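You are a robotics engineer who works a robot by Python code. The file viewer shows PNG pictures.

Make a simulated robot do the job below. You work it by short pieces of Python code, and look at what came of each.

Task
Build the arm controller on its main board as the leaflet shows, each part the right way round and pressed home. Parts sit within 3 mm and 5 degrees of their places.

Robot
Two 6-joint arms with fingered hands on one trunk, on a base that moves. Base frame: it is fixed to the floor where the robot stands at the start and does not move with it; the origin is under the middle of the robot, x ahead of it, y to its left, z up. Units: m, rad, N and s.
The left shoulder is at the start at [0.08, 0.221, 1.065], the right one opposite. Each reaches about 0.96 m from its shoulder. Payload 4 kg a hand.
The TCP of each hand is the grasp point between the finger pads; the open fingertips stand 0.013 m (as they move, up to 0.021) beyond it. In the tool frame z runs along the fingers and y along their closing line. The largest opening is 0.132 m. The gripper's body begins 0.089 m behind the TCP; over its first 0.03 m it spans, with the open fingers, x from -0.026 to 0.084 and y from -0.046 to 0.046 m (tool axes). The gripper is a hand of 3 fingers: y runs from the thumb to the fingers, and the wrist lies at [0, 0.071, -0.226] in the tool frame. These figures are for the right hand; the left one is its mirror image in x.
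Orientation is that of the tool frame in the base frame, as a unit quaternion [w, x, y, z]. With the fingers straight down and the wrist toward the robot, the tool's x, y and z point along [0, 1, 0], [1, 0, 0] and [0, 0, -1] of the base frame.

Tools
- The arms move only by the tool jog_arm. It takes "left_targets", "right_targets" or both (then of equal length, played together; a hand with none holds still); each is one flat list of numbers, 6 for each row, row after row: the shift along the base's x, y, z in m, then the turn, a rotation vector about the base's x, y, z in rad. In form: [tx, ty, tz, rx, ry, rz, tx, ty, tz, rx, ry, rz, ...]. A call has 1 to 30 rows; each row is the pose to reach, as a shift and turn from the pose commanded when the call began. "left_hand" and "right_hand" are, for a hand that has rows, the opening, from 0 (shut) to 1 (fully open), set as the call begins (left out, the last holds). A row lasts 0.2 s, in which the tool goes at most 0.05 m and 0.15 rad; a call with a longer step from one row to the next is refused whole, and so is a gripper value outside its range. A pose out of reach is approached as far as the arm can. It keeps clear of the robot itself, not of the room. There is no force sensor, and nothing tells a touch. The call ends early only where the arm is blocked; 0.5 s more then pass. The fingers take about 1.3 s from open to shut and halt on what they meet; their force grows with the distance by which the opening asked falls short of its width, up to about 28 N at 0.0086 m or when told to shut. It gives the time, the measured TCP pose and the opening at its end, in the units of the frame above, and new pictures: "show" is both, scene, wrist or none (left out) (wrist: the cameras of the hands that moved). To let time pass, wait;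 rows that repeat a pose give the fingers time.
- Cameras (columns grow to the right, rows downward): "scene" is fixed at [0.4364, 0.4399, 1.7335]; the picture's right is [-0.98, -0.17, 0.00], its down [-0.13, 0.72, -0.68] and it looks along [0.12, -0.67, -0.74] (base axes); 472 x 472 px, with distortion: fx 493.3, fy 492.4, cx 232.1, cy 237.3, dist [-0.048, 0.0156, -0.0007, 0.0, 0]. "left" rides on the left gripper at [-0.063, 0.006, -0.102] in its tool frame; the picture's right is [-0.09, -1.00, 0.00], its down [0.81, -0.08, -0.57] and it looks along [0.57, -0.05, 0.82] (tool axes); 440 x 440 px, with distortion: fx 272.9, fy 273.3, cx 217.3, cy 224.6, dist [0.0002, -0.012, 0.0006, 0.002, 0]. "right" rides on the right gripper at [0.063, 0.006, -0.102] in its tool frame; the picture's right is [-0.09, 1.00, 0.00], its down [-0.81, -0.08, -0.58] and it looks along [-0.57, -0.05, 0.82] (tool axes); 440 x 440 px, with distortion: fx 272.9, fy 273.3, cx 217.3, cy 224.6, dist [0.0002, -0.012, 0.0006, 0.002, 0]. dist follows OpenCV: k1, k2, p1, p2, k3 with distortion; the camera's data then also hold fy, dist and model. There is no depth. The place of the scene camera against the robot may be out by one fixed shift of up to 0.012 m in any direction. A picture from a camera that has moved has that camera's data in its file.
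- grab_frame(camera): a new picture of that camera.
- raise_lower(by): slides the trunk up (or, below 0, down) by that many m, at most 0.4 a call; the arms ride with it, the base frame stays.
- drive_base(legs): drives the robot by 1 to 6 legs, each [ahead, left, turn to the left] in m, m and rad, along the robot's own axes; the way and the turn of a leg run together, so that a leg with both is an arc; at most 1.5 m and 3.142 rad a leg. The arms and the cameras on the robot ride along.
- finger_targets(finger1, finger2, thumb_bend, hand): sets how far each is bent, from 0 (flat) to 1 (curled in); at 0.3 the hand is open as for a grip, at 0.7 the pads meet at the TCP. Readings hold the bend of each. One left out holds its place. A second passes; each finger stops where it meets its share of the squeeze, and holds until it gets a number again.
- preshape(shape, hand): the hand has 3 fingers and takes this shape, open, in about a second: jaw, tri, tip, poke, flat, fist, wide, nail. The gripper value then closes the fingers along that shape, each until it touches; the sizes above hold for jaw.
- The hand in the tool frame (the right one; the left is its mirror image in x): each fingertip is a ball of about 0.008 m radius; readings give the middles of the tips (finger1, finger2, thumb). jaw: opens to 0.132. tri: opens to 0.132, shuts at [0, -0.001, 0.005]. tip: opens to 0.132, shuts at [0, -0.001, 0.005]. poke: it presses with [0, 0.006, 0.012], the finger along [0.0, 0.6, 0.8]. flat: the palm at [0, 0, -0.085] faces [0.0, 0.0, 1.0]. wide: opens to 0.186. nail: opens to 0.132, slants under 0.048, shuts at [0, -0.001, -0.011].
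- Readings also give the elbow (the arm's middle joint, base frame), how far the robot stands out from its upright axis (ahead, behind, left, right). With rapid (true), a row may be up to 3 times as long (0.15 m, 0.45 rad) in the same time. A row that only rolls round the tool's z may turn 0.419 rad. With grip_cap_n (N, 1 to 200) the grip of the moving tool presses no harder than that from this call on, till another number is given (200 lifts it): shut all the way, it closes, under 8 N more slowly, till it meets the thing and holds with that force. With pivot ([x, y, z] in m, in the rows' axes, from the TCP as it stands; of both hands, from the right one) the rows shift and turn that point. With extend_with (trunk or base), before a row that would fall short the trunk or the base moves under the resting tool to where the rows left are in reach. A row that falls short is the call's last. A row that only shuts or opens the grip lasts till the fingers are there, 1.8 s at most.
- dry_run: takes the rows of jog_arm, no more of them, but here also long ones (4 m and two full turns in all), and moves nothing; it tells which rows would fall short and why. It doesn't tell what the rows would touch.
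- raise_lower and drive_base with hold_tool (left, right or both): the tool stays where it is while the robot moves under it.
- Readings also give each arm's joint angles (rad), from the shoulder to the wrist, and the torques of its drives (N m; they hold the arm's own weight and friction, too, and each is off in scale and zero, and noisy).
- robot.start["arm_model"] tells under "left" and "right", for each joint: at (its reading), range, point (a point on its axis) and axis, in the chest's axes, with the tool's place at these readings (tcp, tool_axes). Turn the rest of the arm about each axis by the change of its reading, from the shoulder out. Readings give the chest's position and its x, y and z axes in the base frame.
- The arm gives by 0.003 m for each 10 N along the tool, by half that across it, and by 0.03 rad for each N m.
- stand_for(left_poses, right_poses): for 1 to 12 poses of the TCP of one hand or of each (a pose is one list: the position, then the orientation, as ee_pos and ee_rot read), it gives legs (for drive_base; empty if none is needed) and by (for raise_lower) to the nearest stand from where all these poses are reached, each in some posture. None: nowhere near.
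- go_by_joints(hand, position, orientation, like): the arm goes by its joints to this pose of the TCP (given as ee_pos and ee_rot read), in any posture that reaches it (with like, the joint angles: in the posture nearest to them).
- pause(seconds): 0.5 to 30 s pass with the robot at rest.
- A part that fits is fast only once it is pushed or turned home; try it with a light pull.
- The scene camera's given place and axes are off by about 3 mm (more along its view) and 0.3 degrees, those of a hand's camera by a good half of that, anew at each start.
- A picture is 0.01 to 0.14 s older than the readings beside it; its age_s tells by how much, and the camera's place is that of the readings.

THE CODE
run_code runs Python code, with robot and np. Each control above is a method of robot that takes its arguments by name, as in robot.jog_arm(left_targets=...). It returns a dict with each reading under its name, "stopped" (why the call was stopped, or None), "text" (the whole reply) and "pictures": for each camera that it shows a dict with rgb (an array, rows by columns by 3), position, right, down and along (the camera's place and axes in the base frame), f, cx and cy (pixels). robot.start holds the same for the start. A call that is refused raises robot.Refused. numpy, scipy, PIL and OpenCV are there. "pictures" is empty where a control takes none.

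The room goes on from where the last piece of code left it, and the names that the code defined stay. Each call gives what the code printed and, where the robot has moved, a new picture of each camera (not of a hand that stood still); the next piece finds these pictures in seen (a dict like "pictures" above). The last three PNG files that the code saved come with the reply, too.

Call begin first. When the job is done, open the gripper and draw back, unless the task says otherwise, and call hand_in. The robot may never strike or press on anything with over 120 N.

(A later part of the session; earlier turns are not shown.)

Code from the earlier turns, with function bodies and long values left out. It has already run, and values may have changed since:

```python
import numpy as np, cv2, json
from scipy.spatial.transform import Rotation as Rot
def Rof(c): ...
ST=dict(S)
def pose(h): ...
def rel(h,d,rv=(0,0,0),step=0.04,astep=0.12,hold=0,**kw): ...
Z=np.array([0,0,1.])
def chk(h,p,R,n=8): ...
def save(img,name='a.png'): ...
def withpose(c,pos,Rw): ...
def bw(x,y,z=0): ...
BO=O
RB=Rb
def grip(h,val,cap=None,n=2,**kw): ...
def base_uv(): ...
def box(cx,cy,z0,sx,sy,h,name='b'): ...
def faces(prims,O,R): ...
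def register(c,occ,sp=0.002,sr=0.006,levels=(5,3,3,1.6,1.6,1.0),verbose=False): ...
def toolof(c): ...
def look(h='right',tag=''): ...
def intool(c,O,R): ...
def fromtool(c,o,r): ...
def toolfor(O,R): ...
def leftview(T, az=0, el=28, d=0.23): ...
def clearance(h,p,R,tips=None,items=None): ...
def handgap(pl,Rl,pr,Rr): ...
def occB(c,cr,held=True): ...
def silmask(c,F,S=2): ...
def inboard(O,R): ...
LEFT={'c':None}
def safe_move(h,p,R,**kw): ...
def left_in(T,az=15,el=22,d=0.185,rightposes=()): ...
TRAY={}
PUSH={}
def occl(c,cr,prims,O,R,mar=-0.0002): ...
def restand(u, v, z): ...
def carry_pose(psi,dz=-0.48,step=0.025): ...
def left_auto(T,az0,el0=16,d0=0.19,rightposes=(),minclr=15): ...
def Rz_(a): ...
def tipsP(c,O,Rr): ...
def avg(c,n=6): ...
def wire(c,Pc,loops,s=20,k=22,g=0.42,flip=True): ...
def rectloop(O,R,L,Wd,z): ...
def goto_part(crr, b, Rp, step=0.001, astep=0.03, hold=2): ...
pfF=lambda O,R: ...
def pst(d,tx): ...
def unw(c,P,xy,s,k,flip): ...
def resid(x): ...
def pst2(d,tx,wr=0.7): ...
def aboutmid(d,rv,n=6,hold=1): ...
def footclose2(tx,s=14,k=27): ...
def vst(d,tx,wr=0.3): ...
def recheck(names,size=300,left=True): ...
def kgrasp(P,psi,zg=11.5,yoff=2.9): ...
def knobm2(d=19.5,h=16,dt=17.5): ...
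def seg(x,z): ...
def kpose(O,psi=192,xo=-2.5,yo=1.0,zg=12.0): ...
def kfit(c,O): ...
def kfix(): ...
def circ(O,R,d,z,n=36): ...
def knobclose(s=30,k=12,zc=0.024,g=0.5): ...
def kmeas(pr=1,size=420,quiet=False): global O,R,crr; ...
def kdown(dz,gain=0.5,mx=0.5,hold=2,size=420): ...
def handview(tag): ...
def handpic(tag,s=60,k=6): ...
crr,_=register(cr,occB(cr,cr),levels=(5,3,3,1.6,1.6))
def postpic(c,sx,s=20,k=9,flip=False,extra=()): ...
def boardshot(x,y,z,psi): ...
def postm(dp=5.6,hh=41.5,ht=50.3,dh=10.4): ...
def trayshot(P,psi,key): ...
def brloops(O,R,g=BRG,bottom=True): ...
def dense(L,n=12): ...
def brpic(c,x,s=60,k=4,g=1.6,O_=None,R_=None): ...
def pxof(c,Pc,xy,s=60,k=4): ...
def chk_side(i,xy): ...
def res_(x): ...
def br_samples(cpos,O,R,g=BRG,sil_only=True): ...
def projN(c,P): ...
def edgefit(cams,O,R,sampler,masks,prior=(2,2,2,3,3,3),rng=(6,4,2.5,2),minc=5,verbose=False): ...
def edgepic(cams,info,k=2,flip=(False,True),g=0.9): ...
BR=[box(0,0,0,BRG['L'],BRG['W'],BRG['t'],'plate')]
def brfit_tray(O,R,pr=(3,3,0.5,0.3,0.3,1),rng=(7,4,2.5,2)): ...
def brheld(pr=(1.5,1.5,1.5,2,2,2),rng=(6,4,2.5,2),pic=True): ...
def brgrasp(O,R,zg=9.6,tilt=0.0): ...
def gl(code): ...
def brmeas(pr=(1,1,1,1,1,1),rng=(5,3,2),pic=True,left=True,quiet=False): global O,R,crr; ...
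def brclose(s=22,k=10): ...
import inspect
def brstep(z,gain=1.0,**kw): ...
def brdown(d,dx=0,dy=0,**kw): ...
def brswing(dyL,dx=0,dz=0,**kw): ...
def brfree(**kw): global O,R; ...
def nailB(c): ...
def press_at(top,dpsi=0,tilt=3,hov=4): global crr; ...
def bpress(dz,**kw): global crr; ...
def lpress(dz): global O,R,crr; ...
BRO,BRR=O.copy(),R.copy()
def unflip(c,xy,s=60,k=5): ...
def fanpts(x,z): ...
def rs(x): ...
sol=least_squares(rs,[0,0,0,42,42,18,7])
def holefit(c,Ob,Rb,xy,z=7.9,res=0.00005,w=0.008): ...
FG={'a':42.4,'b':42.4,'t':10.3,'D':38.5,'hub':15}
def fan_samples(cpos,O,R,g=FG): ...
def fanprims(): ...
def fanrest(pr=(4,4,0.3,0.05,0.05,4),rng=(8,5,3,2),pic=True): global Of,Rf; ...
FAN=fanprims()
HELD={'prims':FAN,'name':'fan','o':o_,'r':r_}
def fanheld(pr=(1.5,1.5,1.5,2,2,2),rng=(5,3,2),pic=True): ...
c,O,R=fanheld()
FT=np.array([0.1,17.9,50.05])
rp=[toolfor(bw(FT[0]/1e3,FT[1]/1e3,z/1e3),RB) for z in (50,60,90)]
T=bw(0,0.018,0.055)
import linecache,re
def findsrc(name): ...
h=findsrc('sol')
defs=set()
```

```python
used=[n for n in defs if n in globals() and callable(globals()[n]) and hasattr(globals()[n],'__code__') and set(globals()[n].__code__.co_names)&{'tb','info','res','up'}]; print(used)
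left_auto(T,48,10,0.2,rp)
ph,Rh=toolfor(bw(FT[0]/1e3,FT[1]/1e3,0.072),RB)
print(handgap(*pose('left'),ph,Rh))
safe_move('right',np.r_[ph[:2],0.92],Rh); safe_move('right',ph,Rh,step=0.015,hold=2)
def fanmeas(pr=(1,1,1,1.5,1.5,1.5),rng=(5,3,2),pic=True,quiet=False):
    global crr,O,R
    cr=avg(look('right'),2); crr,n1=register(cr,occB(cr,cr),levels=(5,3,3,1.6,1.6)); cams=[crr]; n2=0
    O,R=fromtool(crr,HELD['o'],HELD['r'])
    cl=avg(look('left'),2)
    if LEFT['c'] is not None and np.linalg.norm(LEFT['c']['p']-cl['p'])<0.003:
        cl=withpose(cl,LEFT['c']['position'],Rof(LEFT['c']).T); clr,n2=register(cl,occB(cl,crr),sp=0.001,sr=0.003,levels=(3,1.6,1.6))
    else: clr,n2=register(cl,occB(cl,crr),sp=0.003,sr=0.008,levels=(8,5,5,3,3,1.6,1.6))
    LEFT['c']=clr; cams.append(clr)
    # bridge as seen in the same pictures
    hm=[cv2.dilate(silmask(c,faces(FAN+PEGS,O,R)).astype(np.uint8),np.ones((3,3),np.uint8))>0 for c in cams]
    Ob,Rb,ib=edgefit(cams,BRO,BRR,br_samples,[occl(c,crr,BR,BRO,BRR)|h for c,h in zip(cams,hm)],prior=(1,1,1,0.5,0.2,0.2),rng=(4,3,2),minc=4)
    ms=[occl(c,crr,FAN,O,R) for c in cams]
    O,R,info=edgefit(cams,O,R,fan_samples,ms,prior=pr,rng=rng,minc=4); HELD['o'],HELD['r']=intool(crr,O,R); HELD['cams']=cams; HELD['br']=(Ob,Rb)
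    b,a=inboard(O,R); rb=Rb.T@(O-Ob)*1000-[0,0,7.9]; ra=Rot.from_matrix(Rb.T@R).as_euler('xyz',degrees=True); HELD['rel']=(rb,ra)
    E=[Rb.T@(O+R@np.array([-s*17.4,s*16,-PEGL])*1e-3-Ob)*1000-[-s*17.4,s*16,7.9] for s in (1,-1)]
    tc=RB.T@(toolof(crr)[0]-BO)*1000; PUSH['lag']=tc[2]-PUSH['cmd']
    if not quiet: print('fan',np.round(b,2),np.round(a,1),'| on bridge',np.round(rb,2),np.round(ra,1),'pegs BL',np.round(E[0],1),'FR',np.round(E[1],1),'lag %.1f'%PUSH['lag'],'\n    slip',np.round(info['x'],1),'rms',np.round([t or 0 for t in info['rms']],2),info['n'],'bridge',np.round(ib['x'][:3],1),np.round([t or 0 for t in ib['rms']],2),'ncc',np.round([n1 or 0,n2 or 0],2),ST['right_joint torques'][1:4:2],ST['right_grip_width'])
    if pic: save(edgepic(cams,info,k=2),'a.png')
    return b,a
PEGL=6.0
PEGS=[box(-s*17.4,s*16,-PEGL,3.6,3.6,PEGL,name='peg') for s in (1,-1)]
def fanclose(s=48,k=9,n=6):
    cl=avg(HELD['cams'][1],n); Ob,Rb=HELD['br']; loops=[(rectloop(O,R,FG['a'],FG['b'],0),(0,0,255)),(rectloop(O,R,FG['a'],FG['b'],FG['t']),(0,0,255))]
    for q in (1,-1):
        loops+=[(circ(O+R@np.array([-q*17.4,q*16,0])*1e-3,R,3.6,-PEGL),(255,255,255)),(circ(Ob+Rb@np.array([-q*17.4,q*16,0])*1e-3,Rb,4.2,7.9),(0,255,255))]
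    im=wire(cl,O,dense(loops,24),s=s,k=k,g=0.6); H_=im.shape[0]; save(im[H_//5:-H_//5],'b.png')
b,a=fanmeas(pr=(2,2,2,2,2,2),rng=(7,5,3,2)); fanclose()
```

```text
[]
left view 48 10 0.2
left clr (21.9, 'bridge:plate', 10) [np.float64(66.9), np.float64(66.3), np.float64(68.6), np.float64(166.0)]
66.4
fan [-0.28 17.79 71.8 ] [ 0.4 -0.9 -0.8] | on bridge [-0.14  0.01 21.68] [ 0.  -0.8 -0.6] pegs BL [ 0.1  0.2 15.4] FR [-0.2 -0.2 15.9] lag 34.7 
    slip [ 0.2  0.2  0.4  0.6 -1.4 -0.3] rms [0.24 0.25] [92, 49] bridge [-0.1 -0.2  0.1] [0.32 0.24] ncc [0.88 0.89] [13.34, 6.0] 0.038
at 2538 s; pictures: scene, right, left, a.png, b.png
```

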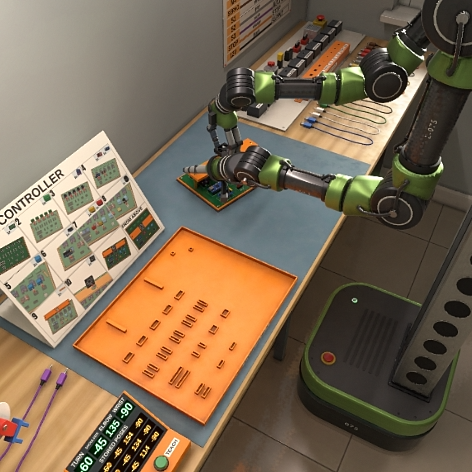

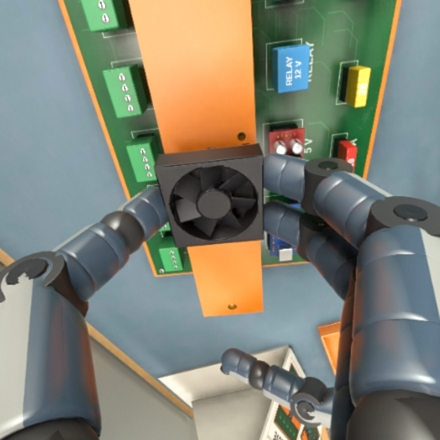

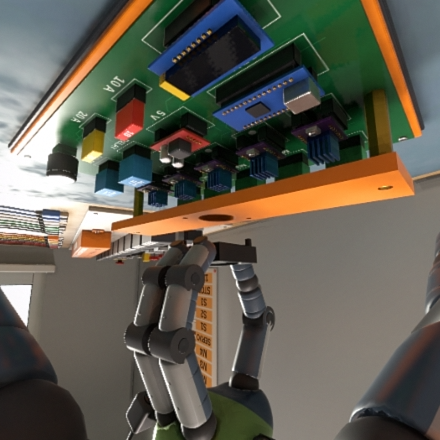

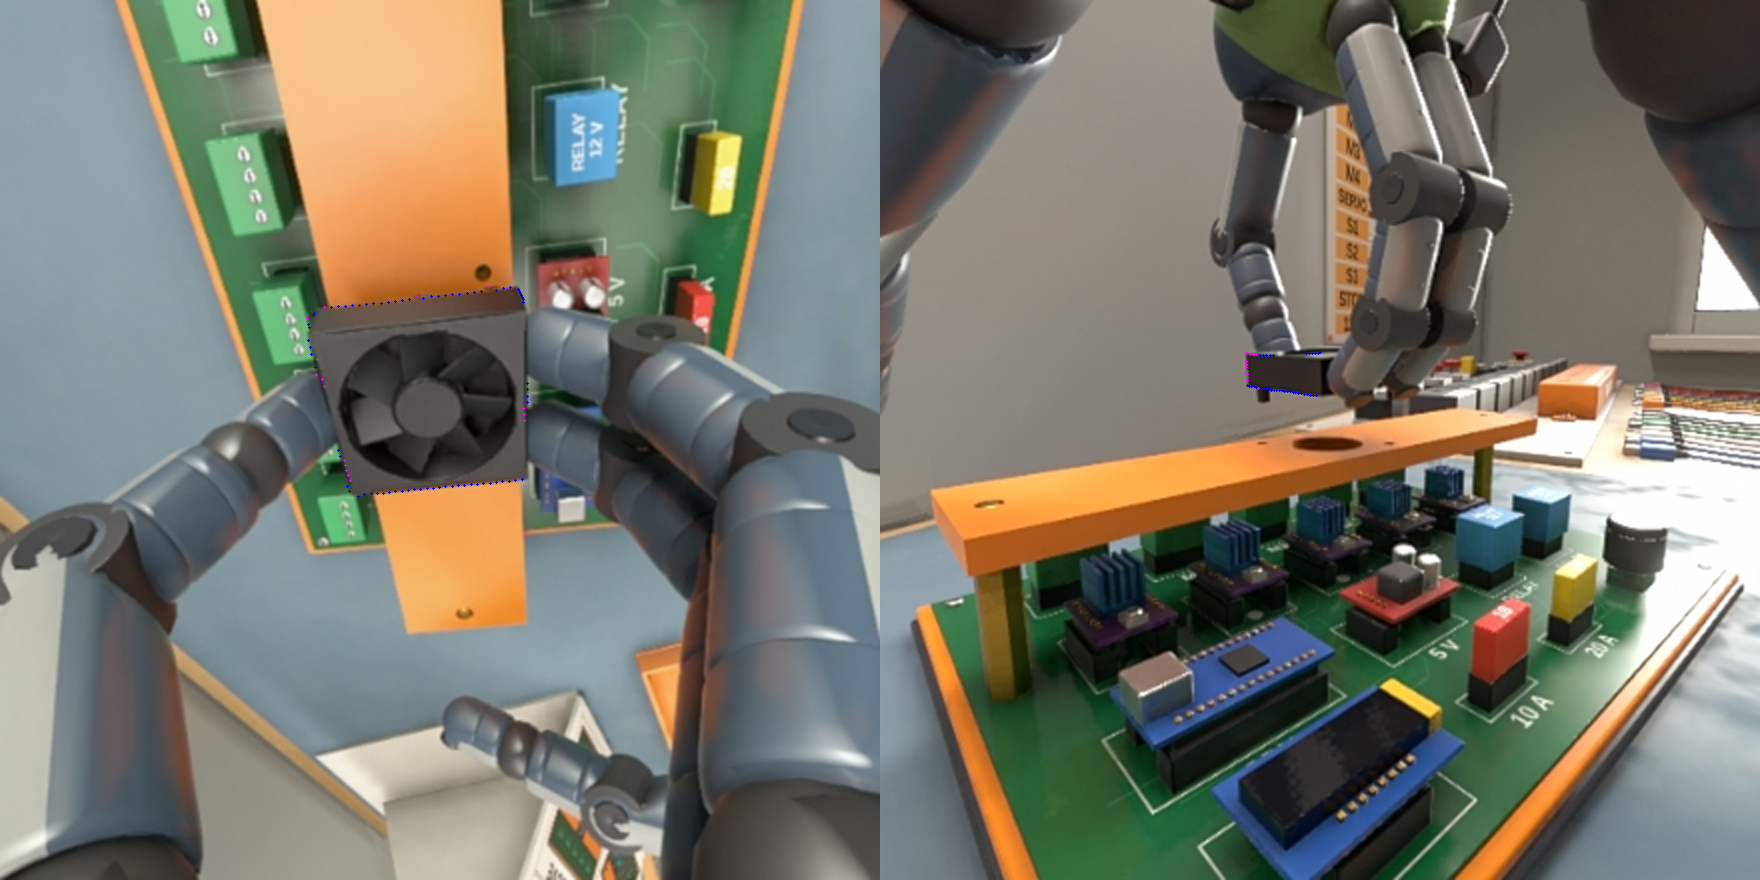

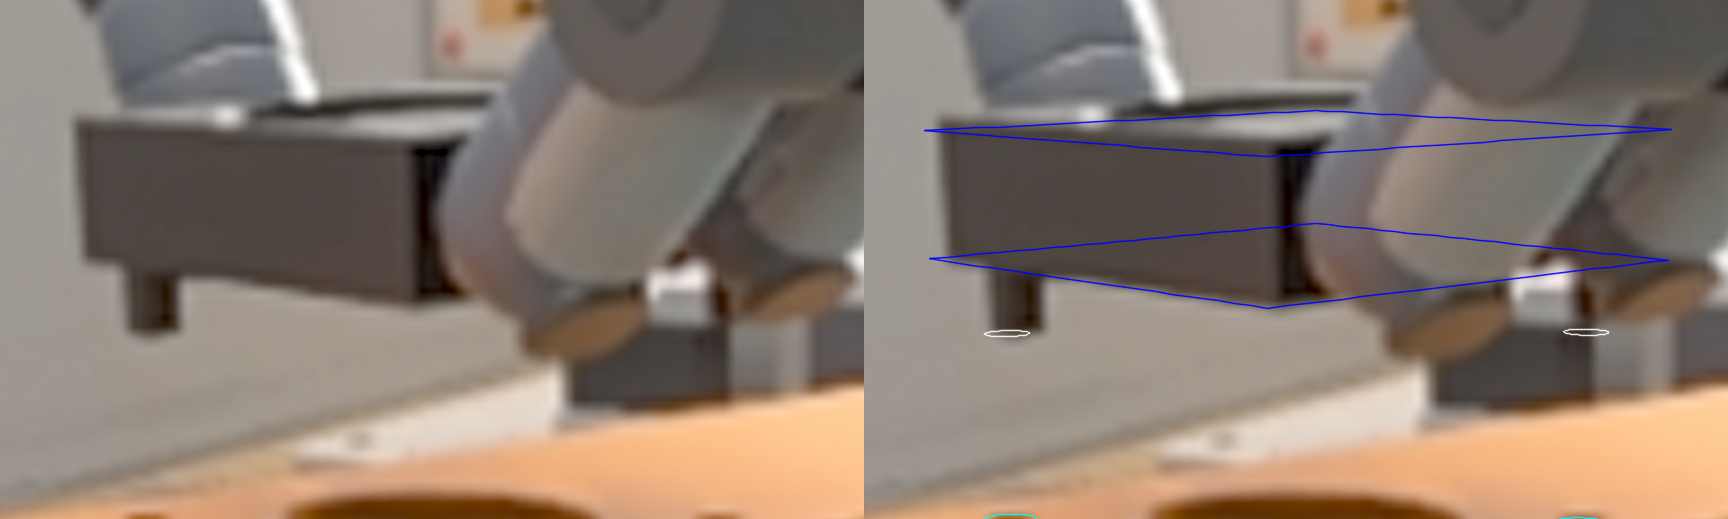

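```python
def fan_samples(cpos,O,R,g=FG):
    cp=R.T@(cpos-O)*1000; L,Wd,t=g['a']/2,g['b']/2,g['t']; P=[];T=[];K=[]
    top=cp[2]>t; bot=cp[2]<0; sv={}; low=np.arctan2(cp[2]-t,np.hypot(cp[0],cp[1]))<0.35
    for ax,h,ln in ((1,Wd,L),(0,L,Wd)):
        for s in (-1,1):
            side=s*cp[ax]>h; sv[ax,s]=side
            for z,vis in ((t,top),(0,bot)):
                if (side if (low and z) else side!=vis):
                    for q in np.arange(-ln+1.5,ln-1.4,1.5):
                        p=[0,0,z]; p[ax]=s*h; p[1-ax]=q; tt=[0,0,0]; tt[1-ax]=1; P.append(p);T.append(tt);K.append(0 if z else 1)
    for sx in (-1,1):
        for sy in (-1,1):
            if sv[0,sx]!=sv[1,sy] or (low and sv[0,sx] and sv[1,sy]):
                for z in np.arange(1.5,t-1.4,0.6 if low else 1.2): P.append([sx*L,sy*Wd,z]);T.append([0,0,1]);K.append(1)
    return np.array(P,float),np.array(T,float),np.array(K)
cams=HELD['cams']; cams=[avg(cams[0],4),avg(cams[1],4)]; ms=[occl(c,crr,FAN,O,R) for c in cams]; out=[]
for a_ in (41.0,41.5,42,42.5):
    for t_ in (10.5,11,11.5,12):
        FG.update(a=a_,b=a_,t=t_); O1,R1,inf=edgefit(cams,O,R,fan_samples,ms,prior=(2,2,2,2,2,2),rng=(4,3,2,2),minc=4)
        b,a=inboard(O1,R1); out.append((round(float(np.sqrt(np.mean(np.minimum(np.concatenate(inf['res'])**2,1)))),3),a_,t_,np.round(b,2).tolist(),np.round(a,1).tolist(),np.round(inf['rms'],2).tolist(),inf['n']))
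for o_ in sorted(out)[:8]: print(o_)
```

```text
(0.385, 42, 11.5, [0.58, 17.62, 72.46], [0.4, -3.2, -0.9], [0.3, 0.36], [95, 69])
(0.387, 41.5, 11.5, [0.11, 17.37, 71.67], [0.4, -0.8, -0.9], [0.24, 0.29], [92, 67])
(0.433, 41.5, 12, [0.68, 17.57, 72.26], [0.2, -3.3, -0.9], [0.3, 0.29], [92, 68])
(0.45, 42.5, 12, [1.91, 18.23, 74.27], [0.3, -8.8, -0.9], [0.34, 0.26], [93, 69])
(0.454, 42, 12, [0.96, 17.6, 72.73], [0.2, -4.7, -0.7], [0.52, 0.21], [93, 70])
(0.457, 42.5, 11.5, [1.1, 17.09, 73.38], [0.5, -5.8, -1.0], [0.47, 0.24], [94, 67])
(0.494, 42, 11, [0.47, 17.65, 72.63], [0.3, -2.4, -0.8], [0.26, 0.71], [93, 68])
(0.52, 41.5, 11, [0.04, 17.5, 71.87], [0.6, -0.0, -1.1], [0.46, 0.43], [90, 65])
at 2538 s; pictures: none, as the robot has not moved
```

```python
out=[]
for a_ in (41.2,41.5,41.8):
  for b_ in (41.2,41.5,41.8):
    for t_ in (11.2,11.5):
        FG.update(a=a_,b=b_,t=t_); O1,R1,inf=edgefit(cams,O,R,fan_samples,ms,prior=(2,2,2,1,1,2),rng=(4,3,2,2),minc=4)
        b,a=inboard(O1,R1); out.append((round(float(np.sqrt(np.mean(np.minimum(np.concatenate(inf['res'])**2,1)))),3),a_,b_,t_,np.round(b,2).tolist(),np.round(a,1).tolist(),np.round(inf['rms'],2).tolist(),inf['n']))
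for o_ in sorted(out)[:6]: print(o_)
FG.update(a=41.6,b=41.6,t=11.4); FAN=fanprims(); HELD['prims']=FAN+PEGS
b,a=fanmeas(pic=False)
def fanstep(z,gain=1.0,again=1.0,off=(0,0),step=0.002,**kw):
    rb,ra=HELD['rel']; b,a=inboard(O,R); Ob,Rb=HELD['br']
    tgt=b-np.r_[gain*(rb[:2]-off),rb[2]-z]; Rn=Rb@Rot.from_euler('xyz',ra*(1-again),degrees=True).as_matrix()
    p0=toolof(crr)[0]; goto_part(crr,tgt,RB.T@Rn,step=step,hold=3); PUSH['cmd']+=z-rb[2]
    return fanmeas(**kw)
PUSH['cmd']=(RB.T@(toolof(crr)[0]-BO)*1000)[2]
b,a=fanstep(10); fanclose()
```

```text
(0.373, 41.5, 41.8, 11.5, [-0.03, 17.44, 71.44], [0.4, -0.2, -0.9], [0.2, 0.22], [91, 66])
(0.38, 41.8, 41.8, 11.5, [0.59, 17.64, 72.46], [0.4, -3.1, -0.9], [0.2, 0.28], [92, 67])
(0.384, 41.8, 41.2, 11.5, [0.37, 17.38, 72.14], [0.5, -2.2, -1.0], [0.2, 0.29], [92, 67])
(0.387, 41.5, 41.5, 11.5, [0.11, 17.37, 71.68], [0.4, -0.8, -0.9], [0.24, 0.29], [92, 67])
(0.413, 41.8, 41.5, 11.5, [0.35, 17.46, 72.09], [0.4, -2.1, -1.0], [0.27, 0.25], [92, 67])
(0.414, 41.8, 41.5, 11.2, [0.15, 17.45, 71.97], [0.6, -1.2, -1.1], [0.19, 0.41], [90, 65])
fan [ 0.09 17.45 71.68] [ 0.5 -0.6 -1.1] | on bridge [ 0.23 -0.32 21.55] [ 0.1 -0.5 -0.9] pegs BL [ 0.6 -0.  15.4] FR [ 0.  -0.6 15.7] lag 34.7 
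    slip [ 0.4 -0.3 -0.1  0.1  0.2 -0.3] rms [0.23 0.3 ] [96, 59] bridge [-0.1 -0.2  0.1] [0.3  0.24] ncc [0.88 0.89] [13.34, 6.0] 0.038
fan [-0.15 18.9  60.01] [ 0.8 -0.6  0. ] | on bridge [-0.09  0.93  9.91] [ 0.4 -0.4  0.1] pegs BL [-0.1  0.9  3.9] FR [-0.   1.   3.9] lag -0.3 
    slip [ 0.1 -0.1  0.2  0.1 -0.   0.1] rms [0.19 0.35] [97, 67] bridge [-0. -0.  0.] [0.38 0.27] ncc [0.82 0.88] [12.88, 5.64] 0.038
at 2540 s; pictures: scene, right, a.png, b.png
```

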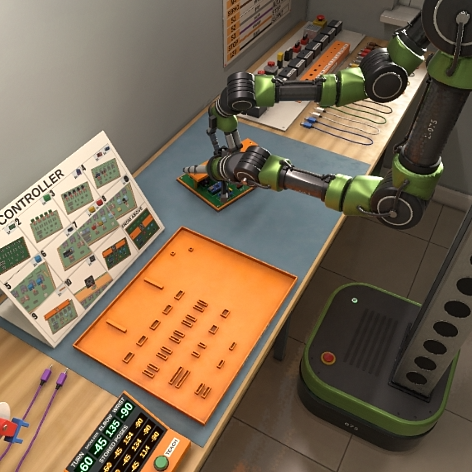

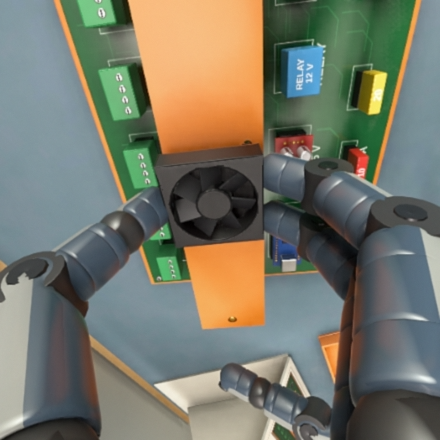

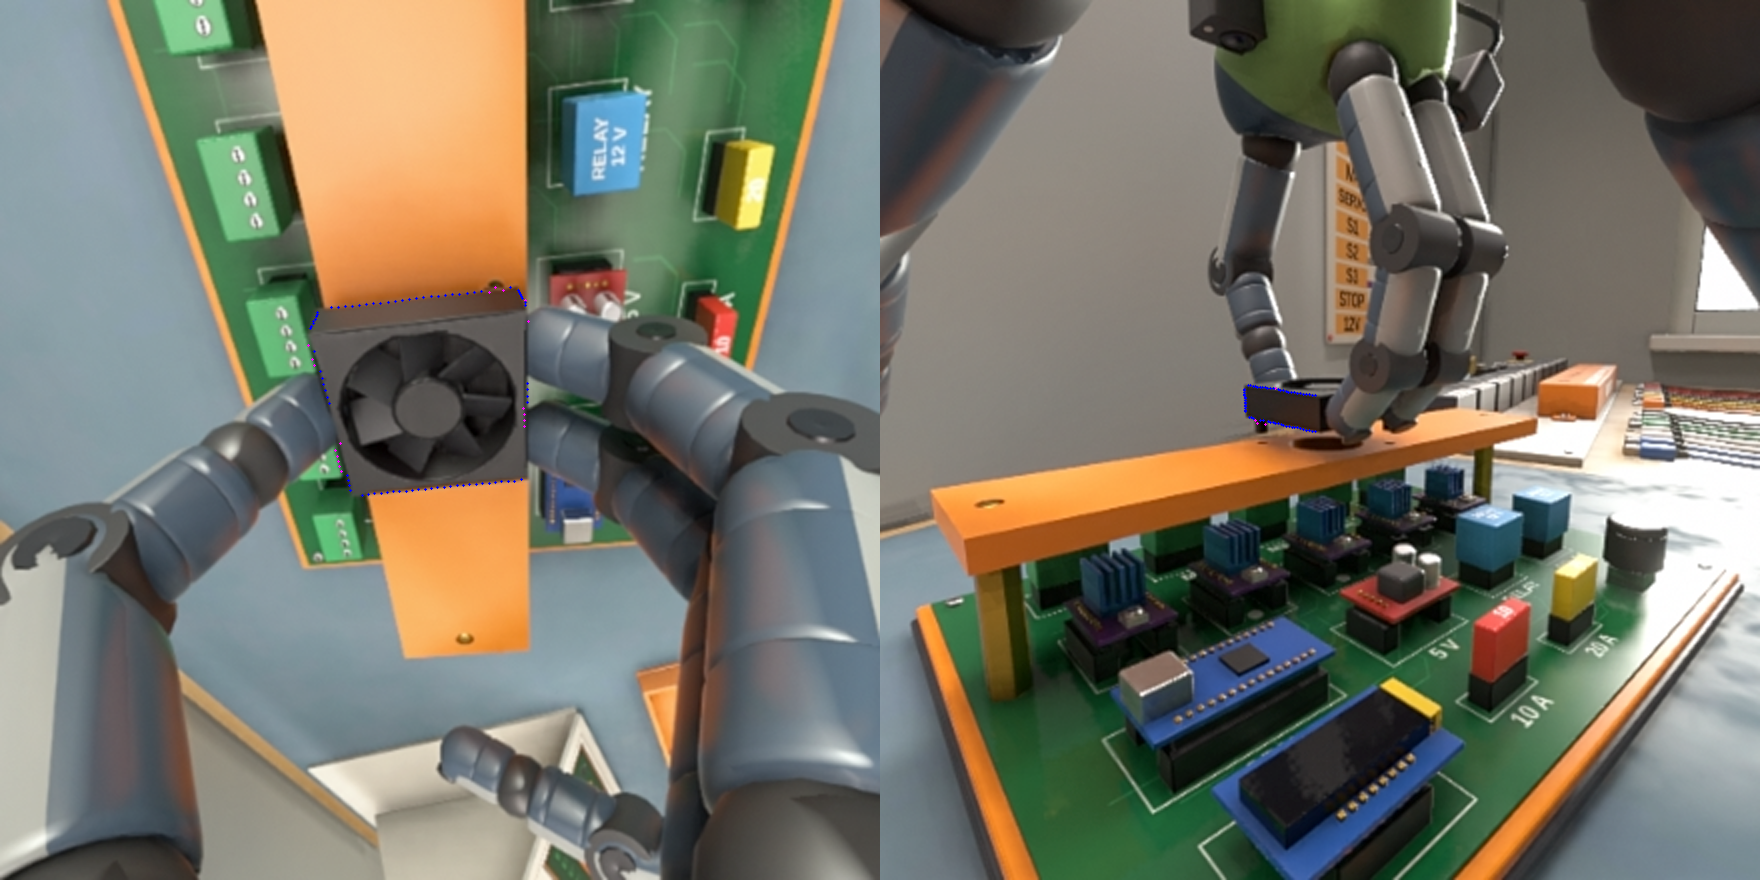

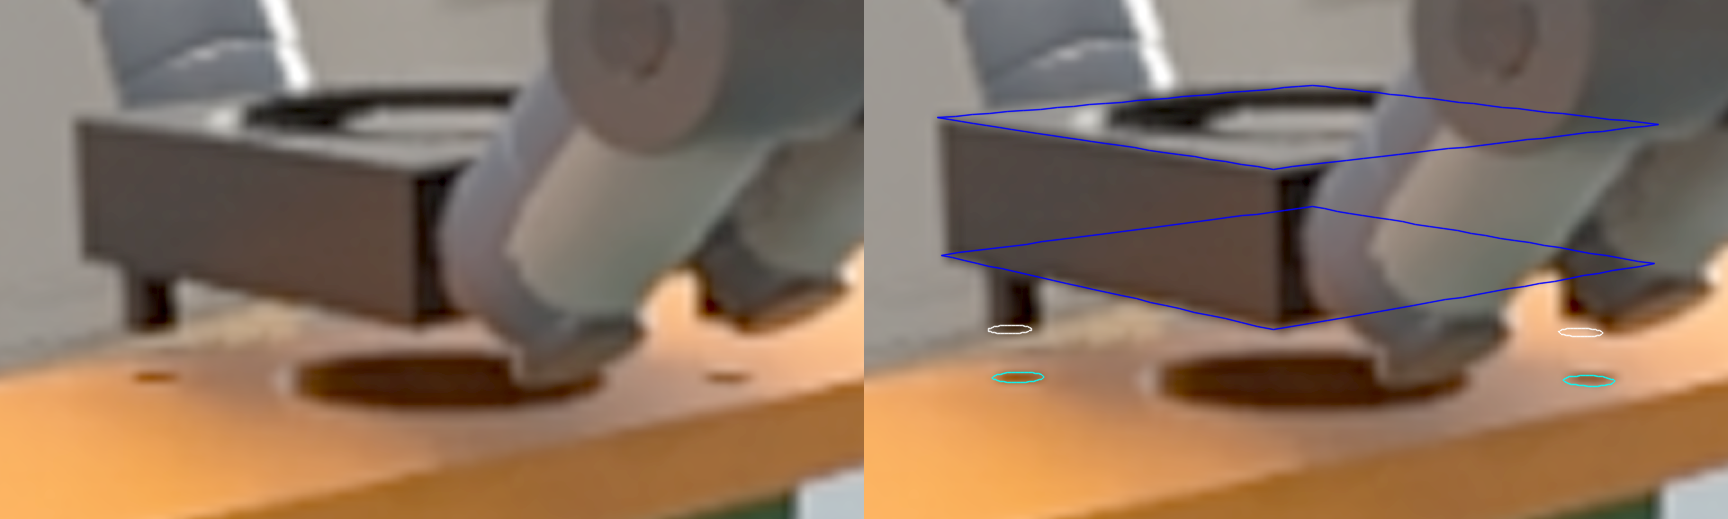

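```python
b,a=fanstep(7.2,gain=0.7,again=0.5,off=(-0.1,0.2),step=0.001,pic=False); fanclose()
```

```text
fan [-0.59 18.45 56.75] [-0.   0.3  0.3] | on bridge [-0.54  0.39  6.71] [-0.4  0.4  0.4] pegs BL [-0.7  0.2  0.7] FR [-0.5  0.5  0.7] lag -0.9 
    slip [ 0.  -0.1  0.  -0.3  0.4  0.3] rms [0.19 0.26] [97, 66] bridge [-0.  0. -0.] [0.45 0.27] ncc [0.86 0.88] [13.15, 6.02] 0.038
at 2541 s; pictures: scene, right, b.png
```

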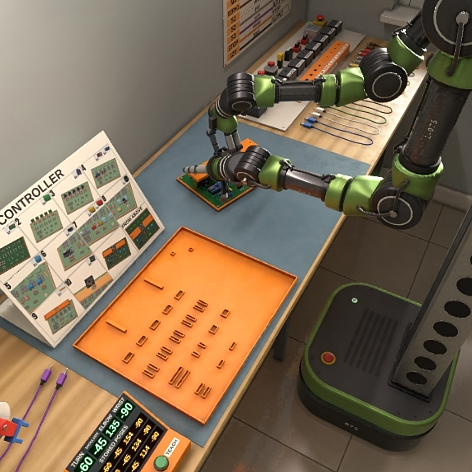

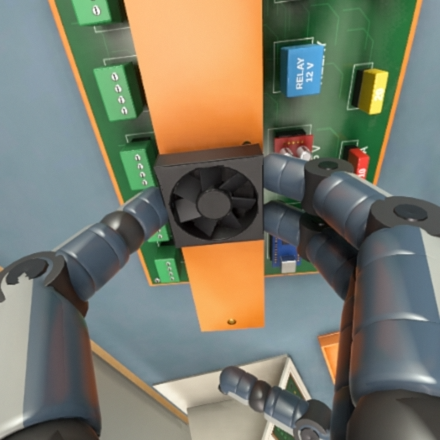

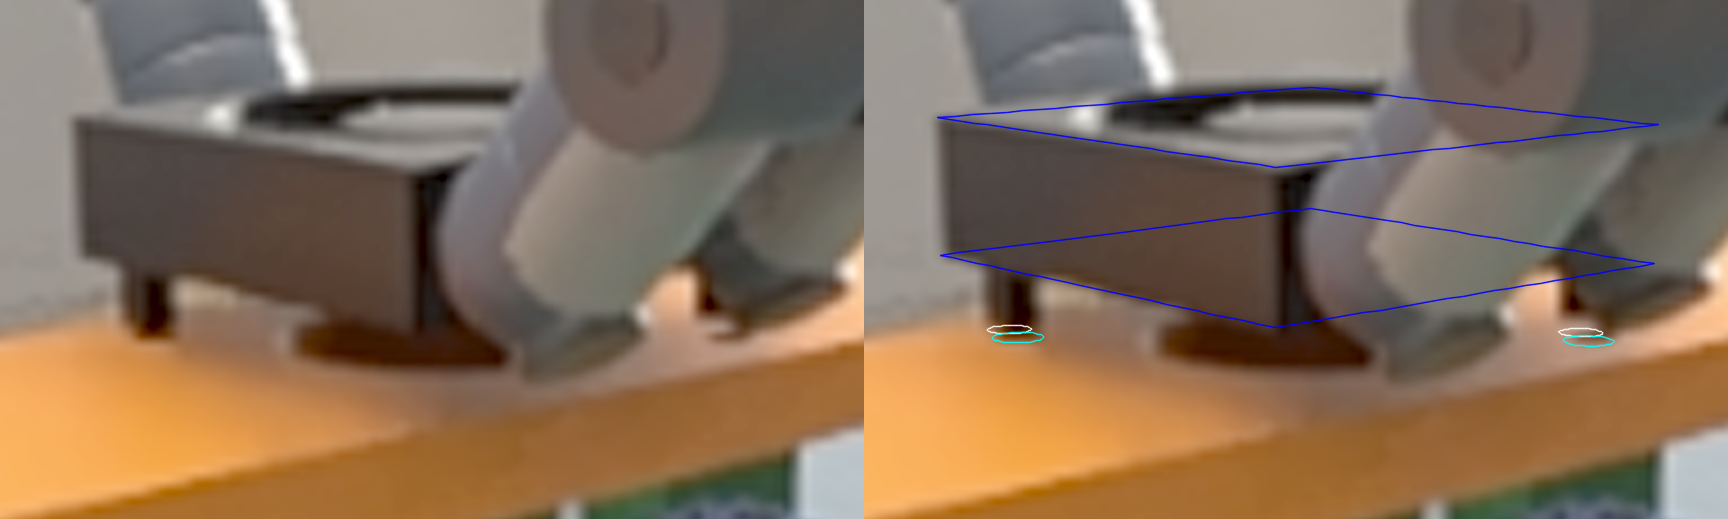

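```python
def fandown(d,dx=0,dy=0,rz=0,**kw):
    rel('right',RB@np.array([dx,dy,-d])*1e-3,rv=Z*np.radians(rz),step=0.0006,hold=2); PUSH['cmd']-=d
    r=fanmeas(**kw); print('    tips',np.round(tipsP(crr,O,R),1).tolist()); return r
PUSH['cmd']=(RB.T@(toolof(crr)[0]-BO)*1000)[2]
b,a=fandown(0.3,0.4,-0.2,-0.2,pic=False)
b,a=fandown(1.2,pic=False); fanclose()
```

```text
fan [ 0.04 17.52 56.95] [-0.   0.2  0.4] | on bridge [ 0.17 -0.32  6.82] [-0.4  0.3  0.4] pegs BL [ 0.  -0.5  0.8] FR [ 0.3 -0.2  0.8] lag 0.6 
    slip [-0.1 -0.  -0.1 -0.2 -0.2  0. ] rms [0.21 0.32] [98, 67] bridge [-0.1 -0.2  0.1] [0.3  0.25] ncc [0.88 0.88] [12.61, 5.57] 0.038
    tips [[11.6, -25.5, 5.4], [-13.4, -25.6, 5.6], [-0.7, 28.6, 6.3]]
fan [-0.06 17.84 56.11] [0.1 0.2 0.2] | on bridge [ 0.08 -0.18  6.  ] [-0.3  0.2  0.3] pegs BL [-0.  -0.3 -0. ] FR [ 0.1 -0.1 -0. ] lag 1.1 
    slip [-0.1  0.  -0.1  0.2 -0.  -0.1] rms [0.26 0.37] [96, 66] bridge [-0.1 -0.   0. ] [0.19 0.23] ncc [0.86 0.88] [12.98, 6.0] 0.038
    tips [[11.7, -25.5, 5.6], [-13.3, -25.7, 5.8], [-0.7, 28.5, 6.3]]
at 2543 s; pictures: scene, b.png
```

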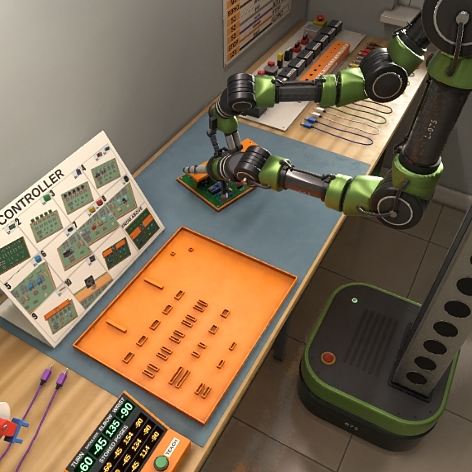

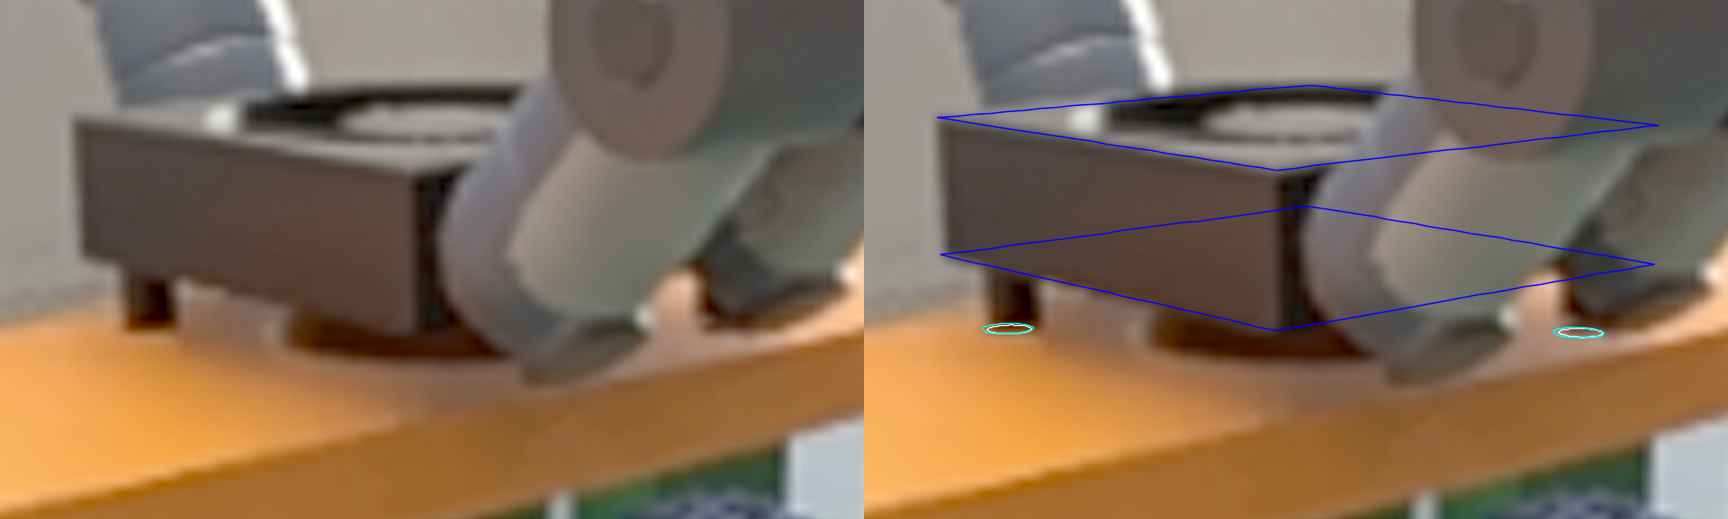

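```python
b,a=fandown(0.8,-0.15,0.25,pic=False)
if HELD['rel'][0][2]<5.6 or PUSH['lag']<2: b,a=fandown(1.0,pic=False)
fanclose()
```

```text
fan [-0.2  17.94 55.13] [0.1 0.3 0.2] | on bridge [-0.15 -0.1   5.07] [-0.2  0.4  0.3] pegs BL [-0.3 -0.2 -0.9] FR [-0.1 -0.  -1. ] lag 0.7 
    slip [ 0.1  0.   0.2  0.1  0.2 -0. ] rms [0.21 0.44] [96, 66] bridge [-0. -0. -0.] [0.46 0.3 ] ncc [0.88 0.88] [13.21, 5.41] 0.038
    tips [[11.6, -25.4, 5.5], [-13.4, -25.7, 5.6], [-0.8, 28.6, 6.0]]
fan [-0.34 17.98 54.26] [0.2 0.5 0.2] | on bridge [-0.24 -0.01  4.16] [-0.2  0.6  0.3] pegs BL [-0.4 -0.1 -1.7] FR [-0.2  0.1 -2. ] lag 1.1 
    slip [-0.1  0.  -0.2 -0.1  0.2  0. ] rms [0.27 0.38] [97, 67] bridge [-0.1 -0.1  0. ] [0.27 0.25] ncc [0.88 0.88] [13.7, 5.88] 0.038
    tips [[11.7, -25.5, 5.8], [-13.3, -25.7, 5.7], [-0.7, 28.5, 6.3]]
at 2545 s; pictures: scene, b.png
```

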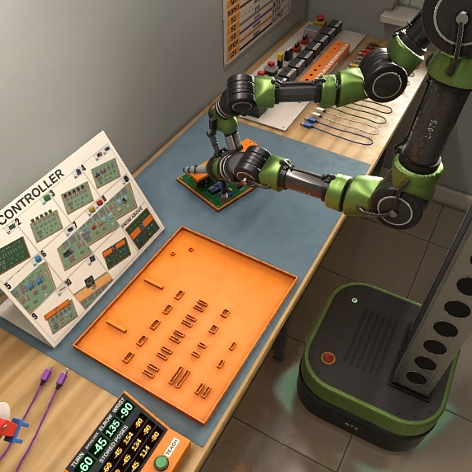

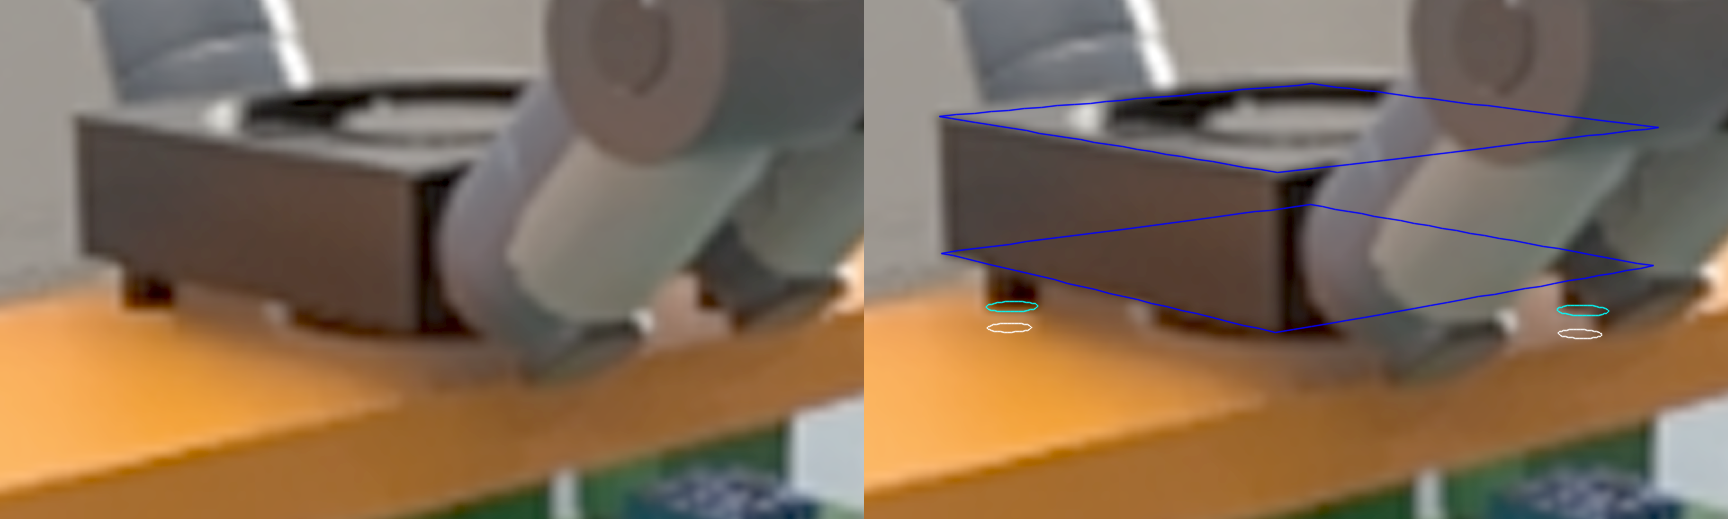

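```python
for i in range(6):
    b,a=fandown(1.0,pic=False); rb,ra=HELD['rel']
    if PUSH['lag']>3 or np.abs(ra).max()>2.5 or rb[2]<0.3: break
fanclose()
```

```text
fan [-0.37 18.02 52.56] [0.1 0.7 0.2] | on bridge [-0.32 -0.02  2.5 ] [-0.3  0.8  0.3] pegs BL [-0.5 -0.1 -3.3] FR [-0.3  0.  -3.7] lag 0.3 
    slip [ 0.   0.   0.1  0.   0.2 -0. ] rms [0.23 0.41] [96, 67] bridge [-0. -0. -0.] [0.49 0.29] ncc [0.89 0.89] [13.92, 5.76] 0.038
    tips [[11.6, -25.5, 5.7], [-13.4, -25.8, 5.6], [-0.8, 28.5, 6.2]]
fan [-0.47 18.   52.46] [0.1 0.7 0.3] | on bridge [-0.42 -0.    2.41] [-0.2  0.8  0.4] pegs BL [-0.6 -0.1 -3.4] FR [-0.4  0.1 -3.8] lag 1.2 
    slip [ 0. -0. -0. -0.  0.  0.] rms [0.24 0.44] [97, 67] bridge [-0.  -0.1 -0. ] [0.5  0.29] ncc [0.89 0.89] [13.07, 5.43] 0.038
    tips [[11.6, -25.5, 5.7], [-13.4, -25.7, 5.6], [-0.8, 28.5, 6.2]]
fan [-0.62 17.94 51.62] [0.2 0.7 0.3] | on bridge [-0.53  0.01  1.52] [-0.2  0.8  0.4] pegs BL [-0.7 -0.1 -4.3] FR [-0.5  0.1 -4.7] lag 1.6 
    slip [-0.1 -0.  -0.2 -0.   0.   0. ] rms [0.31 0.44] [97, 67] bridge [-0.1 -0.1  0. ] [0.35 0.29] ncc [0.89 0.88] [13.16, 5.76] 0.038
    tips [[11.7, -25.5, 5.9], [-13.3, -25.7, 5.7], [-0.7, 28.5, 6.5]]
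fan [-0.58 18.   49.98] [-0.1  1.3  0.3] | on bridge [-0.52 -0.03 -0.06] [-0.4  1.4  0.4] pegs BL [-0.8 -0.2 -5.8] FR [-0.6  0.  -6.4] lag 0.7 
    slip [ 0.1 -0.   0.3 -0.2  0.5  0. ] rms [0.25 0.25] [96, 65] bridge [-0.1 -0.1 -0. ] [0.52 0.3 ] ncc [0.84 0.89] [13.51, 5.4] 0.038
    tips [[11.5, -25.5, 5.6], [-13.5, -25.7, 5.3], [-0.8, 28.5, 6.3]]
at 2548 s; pictures: scene, right, b.png
```

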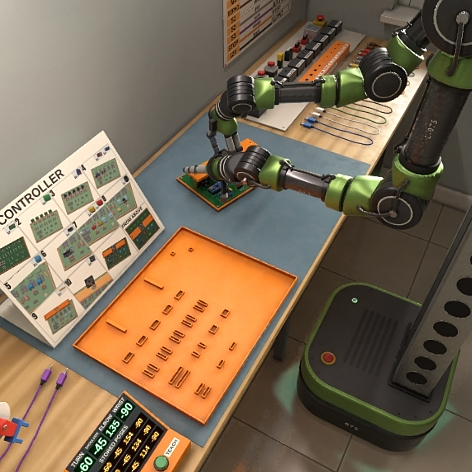

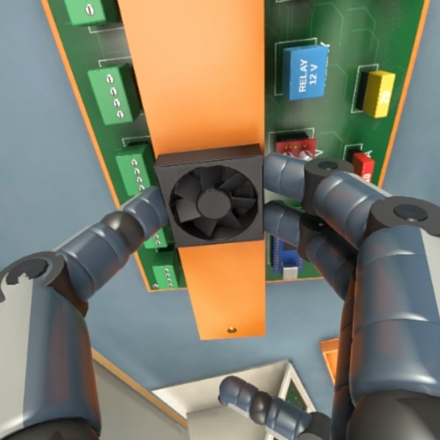

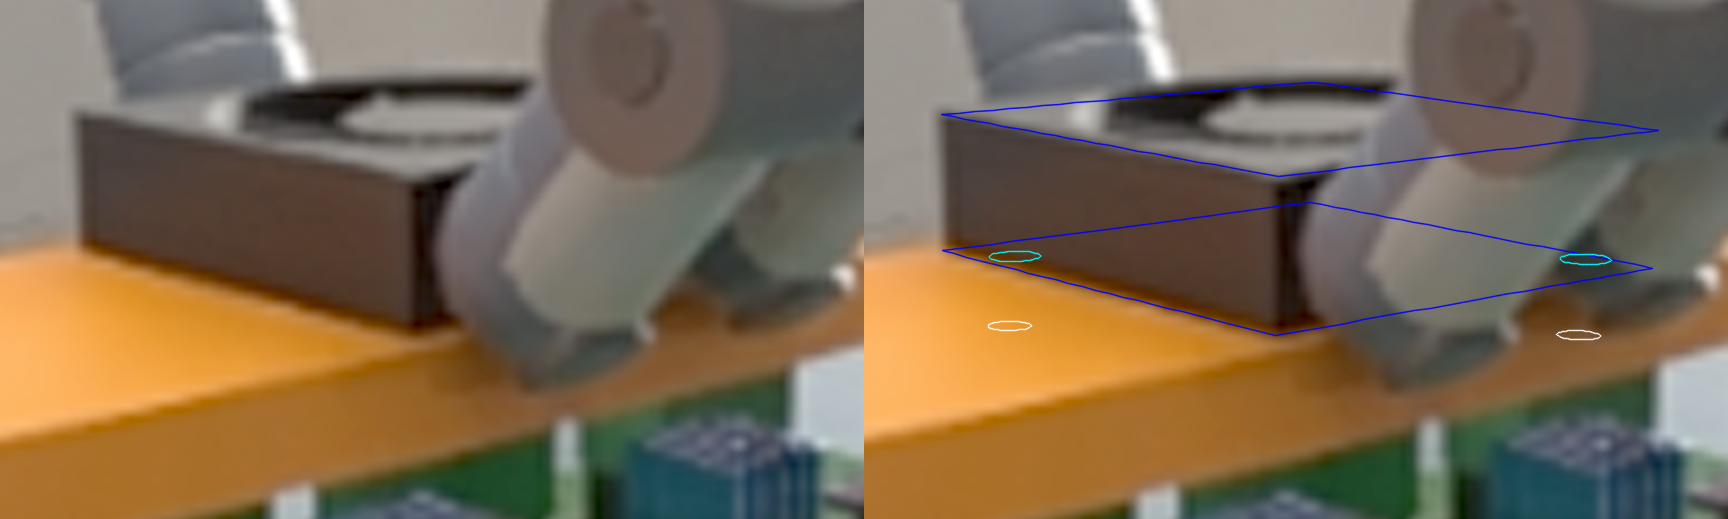

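```python
for i in range(3):
    b,a=fandown(1.2,pic=False); rb,ra=HELD['rel']
    if PUSH['lag']>4 or np.abs(ra).max()>2.5: break
b,a=fandown(-(PUSH['lag']-1.2),pic=False)
for w in (0.043,0.049,0.062):
    grip('right',w/0.132,n=3)
b,a=fanmeas(); fanclose(); print(np.round(tipsP(crr,O,R),1).tolist())
```

```text
fan [-0.58 18.02 49.67] [-0.1  2.1  0.2] | on bridge [-0.54 -0.07 -0.37] [-0.4  2.2  0.3] pegs BL [-0.8 -0.2 -5.8] FR [-0.7 -0.  -6.9] lag 1.4 
    slip [-0.   0.   0.1  0.   0.8 -0.1] rms [0.23 0.3 ] [97, 66] bridge [-0. -0. -0.] [0.62 0.28] ncc [0.84 0.89] [13.52, 5.78] 0.038
    tips [[11.5, -25.5, 5.7], [-13.5, -25.7, 5.0], [-0.9, 28.5, 6.1]]
fan [-0.4  17.98 49.47] [-0.   3.   0.1] | on bridge [-0.36 -0.09 -0.57] [-0.3  3.1  0.1] pegs BL [-0.7 -0.2 -5.7] FR [-0.7 -0.1 -7.4] lag 2.3 
    slip [-0.1  0.1  0.1  0.1  0.8 -0.2] rms [0.25 0.3 ] [98, 67] bridge [-0. -0. -0.] [0.48 0.31] ncc [0.83 0.89] [11.51, 5.05] 0.038
    tips [[11.6, -25.6, 5.8], [-13.3, -25.9, 4.7], [-1.0, 28.4, 5.9]]
fan [-0.44 17.97 49.41] [-0.1  3.1  0.1] | on bridge [-0.38 -0.07 -0.62] [-0.3  3.2  0.1] pegs BL [-0.7 -0.1 -5.7] FR [-0.7 -0.1 -7.5] lag 1.3 
    slip [-0.  -0.  -0.2  0.   0.2  0. ] rms [0.28 0.3 ] [99, 66] bridge [-0.1 -0.1 -0. ] [0.46 0.3 ] ncc [0.83 0.89] [12.55, 5.26] 0.038
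    tips [[11.6, -25.6, 6.0], [-13.3, -25.9, 4.9], [-0.9, 28.4, 6.1]]
fan [-0.16 17.69 49.81] [-0.2  2.1  0.1] | on bridge [-0.06 -0.28 -0.24] [-0.5  2.1  0.1] pegs BL [-0.3 -0.4 -5.7] FR [-0.3 -0.3 -6.7] lag 1.0 
    slip [ 0.2 -0.1  0.7 -0.2 -1.1 -0. ] rms [0.35 0.45] [120, 100] bridge [-0.1 -0.1 -0. ] [0.38 0.32] ncc [0.81 0.88] [13.37, 5.54] 0.0619
[[11.1, -39.4, 4.8], [-13.5, -38.8, 4.2], [-0.7, 40.8, 5.1]]
at 2554 s; pictures: scene, right, a.png, b.png
```

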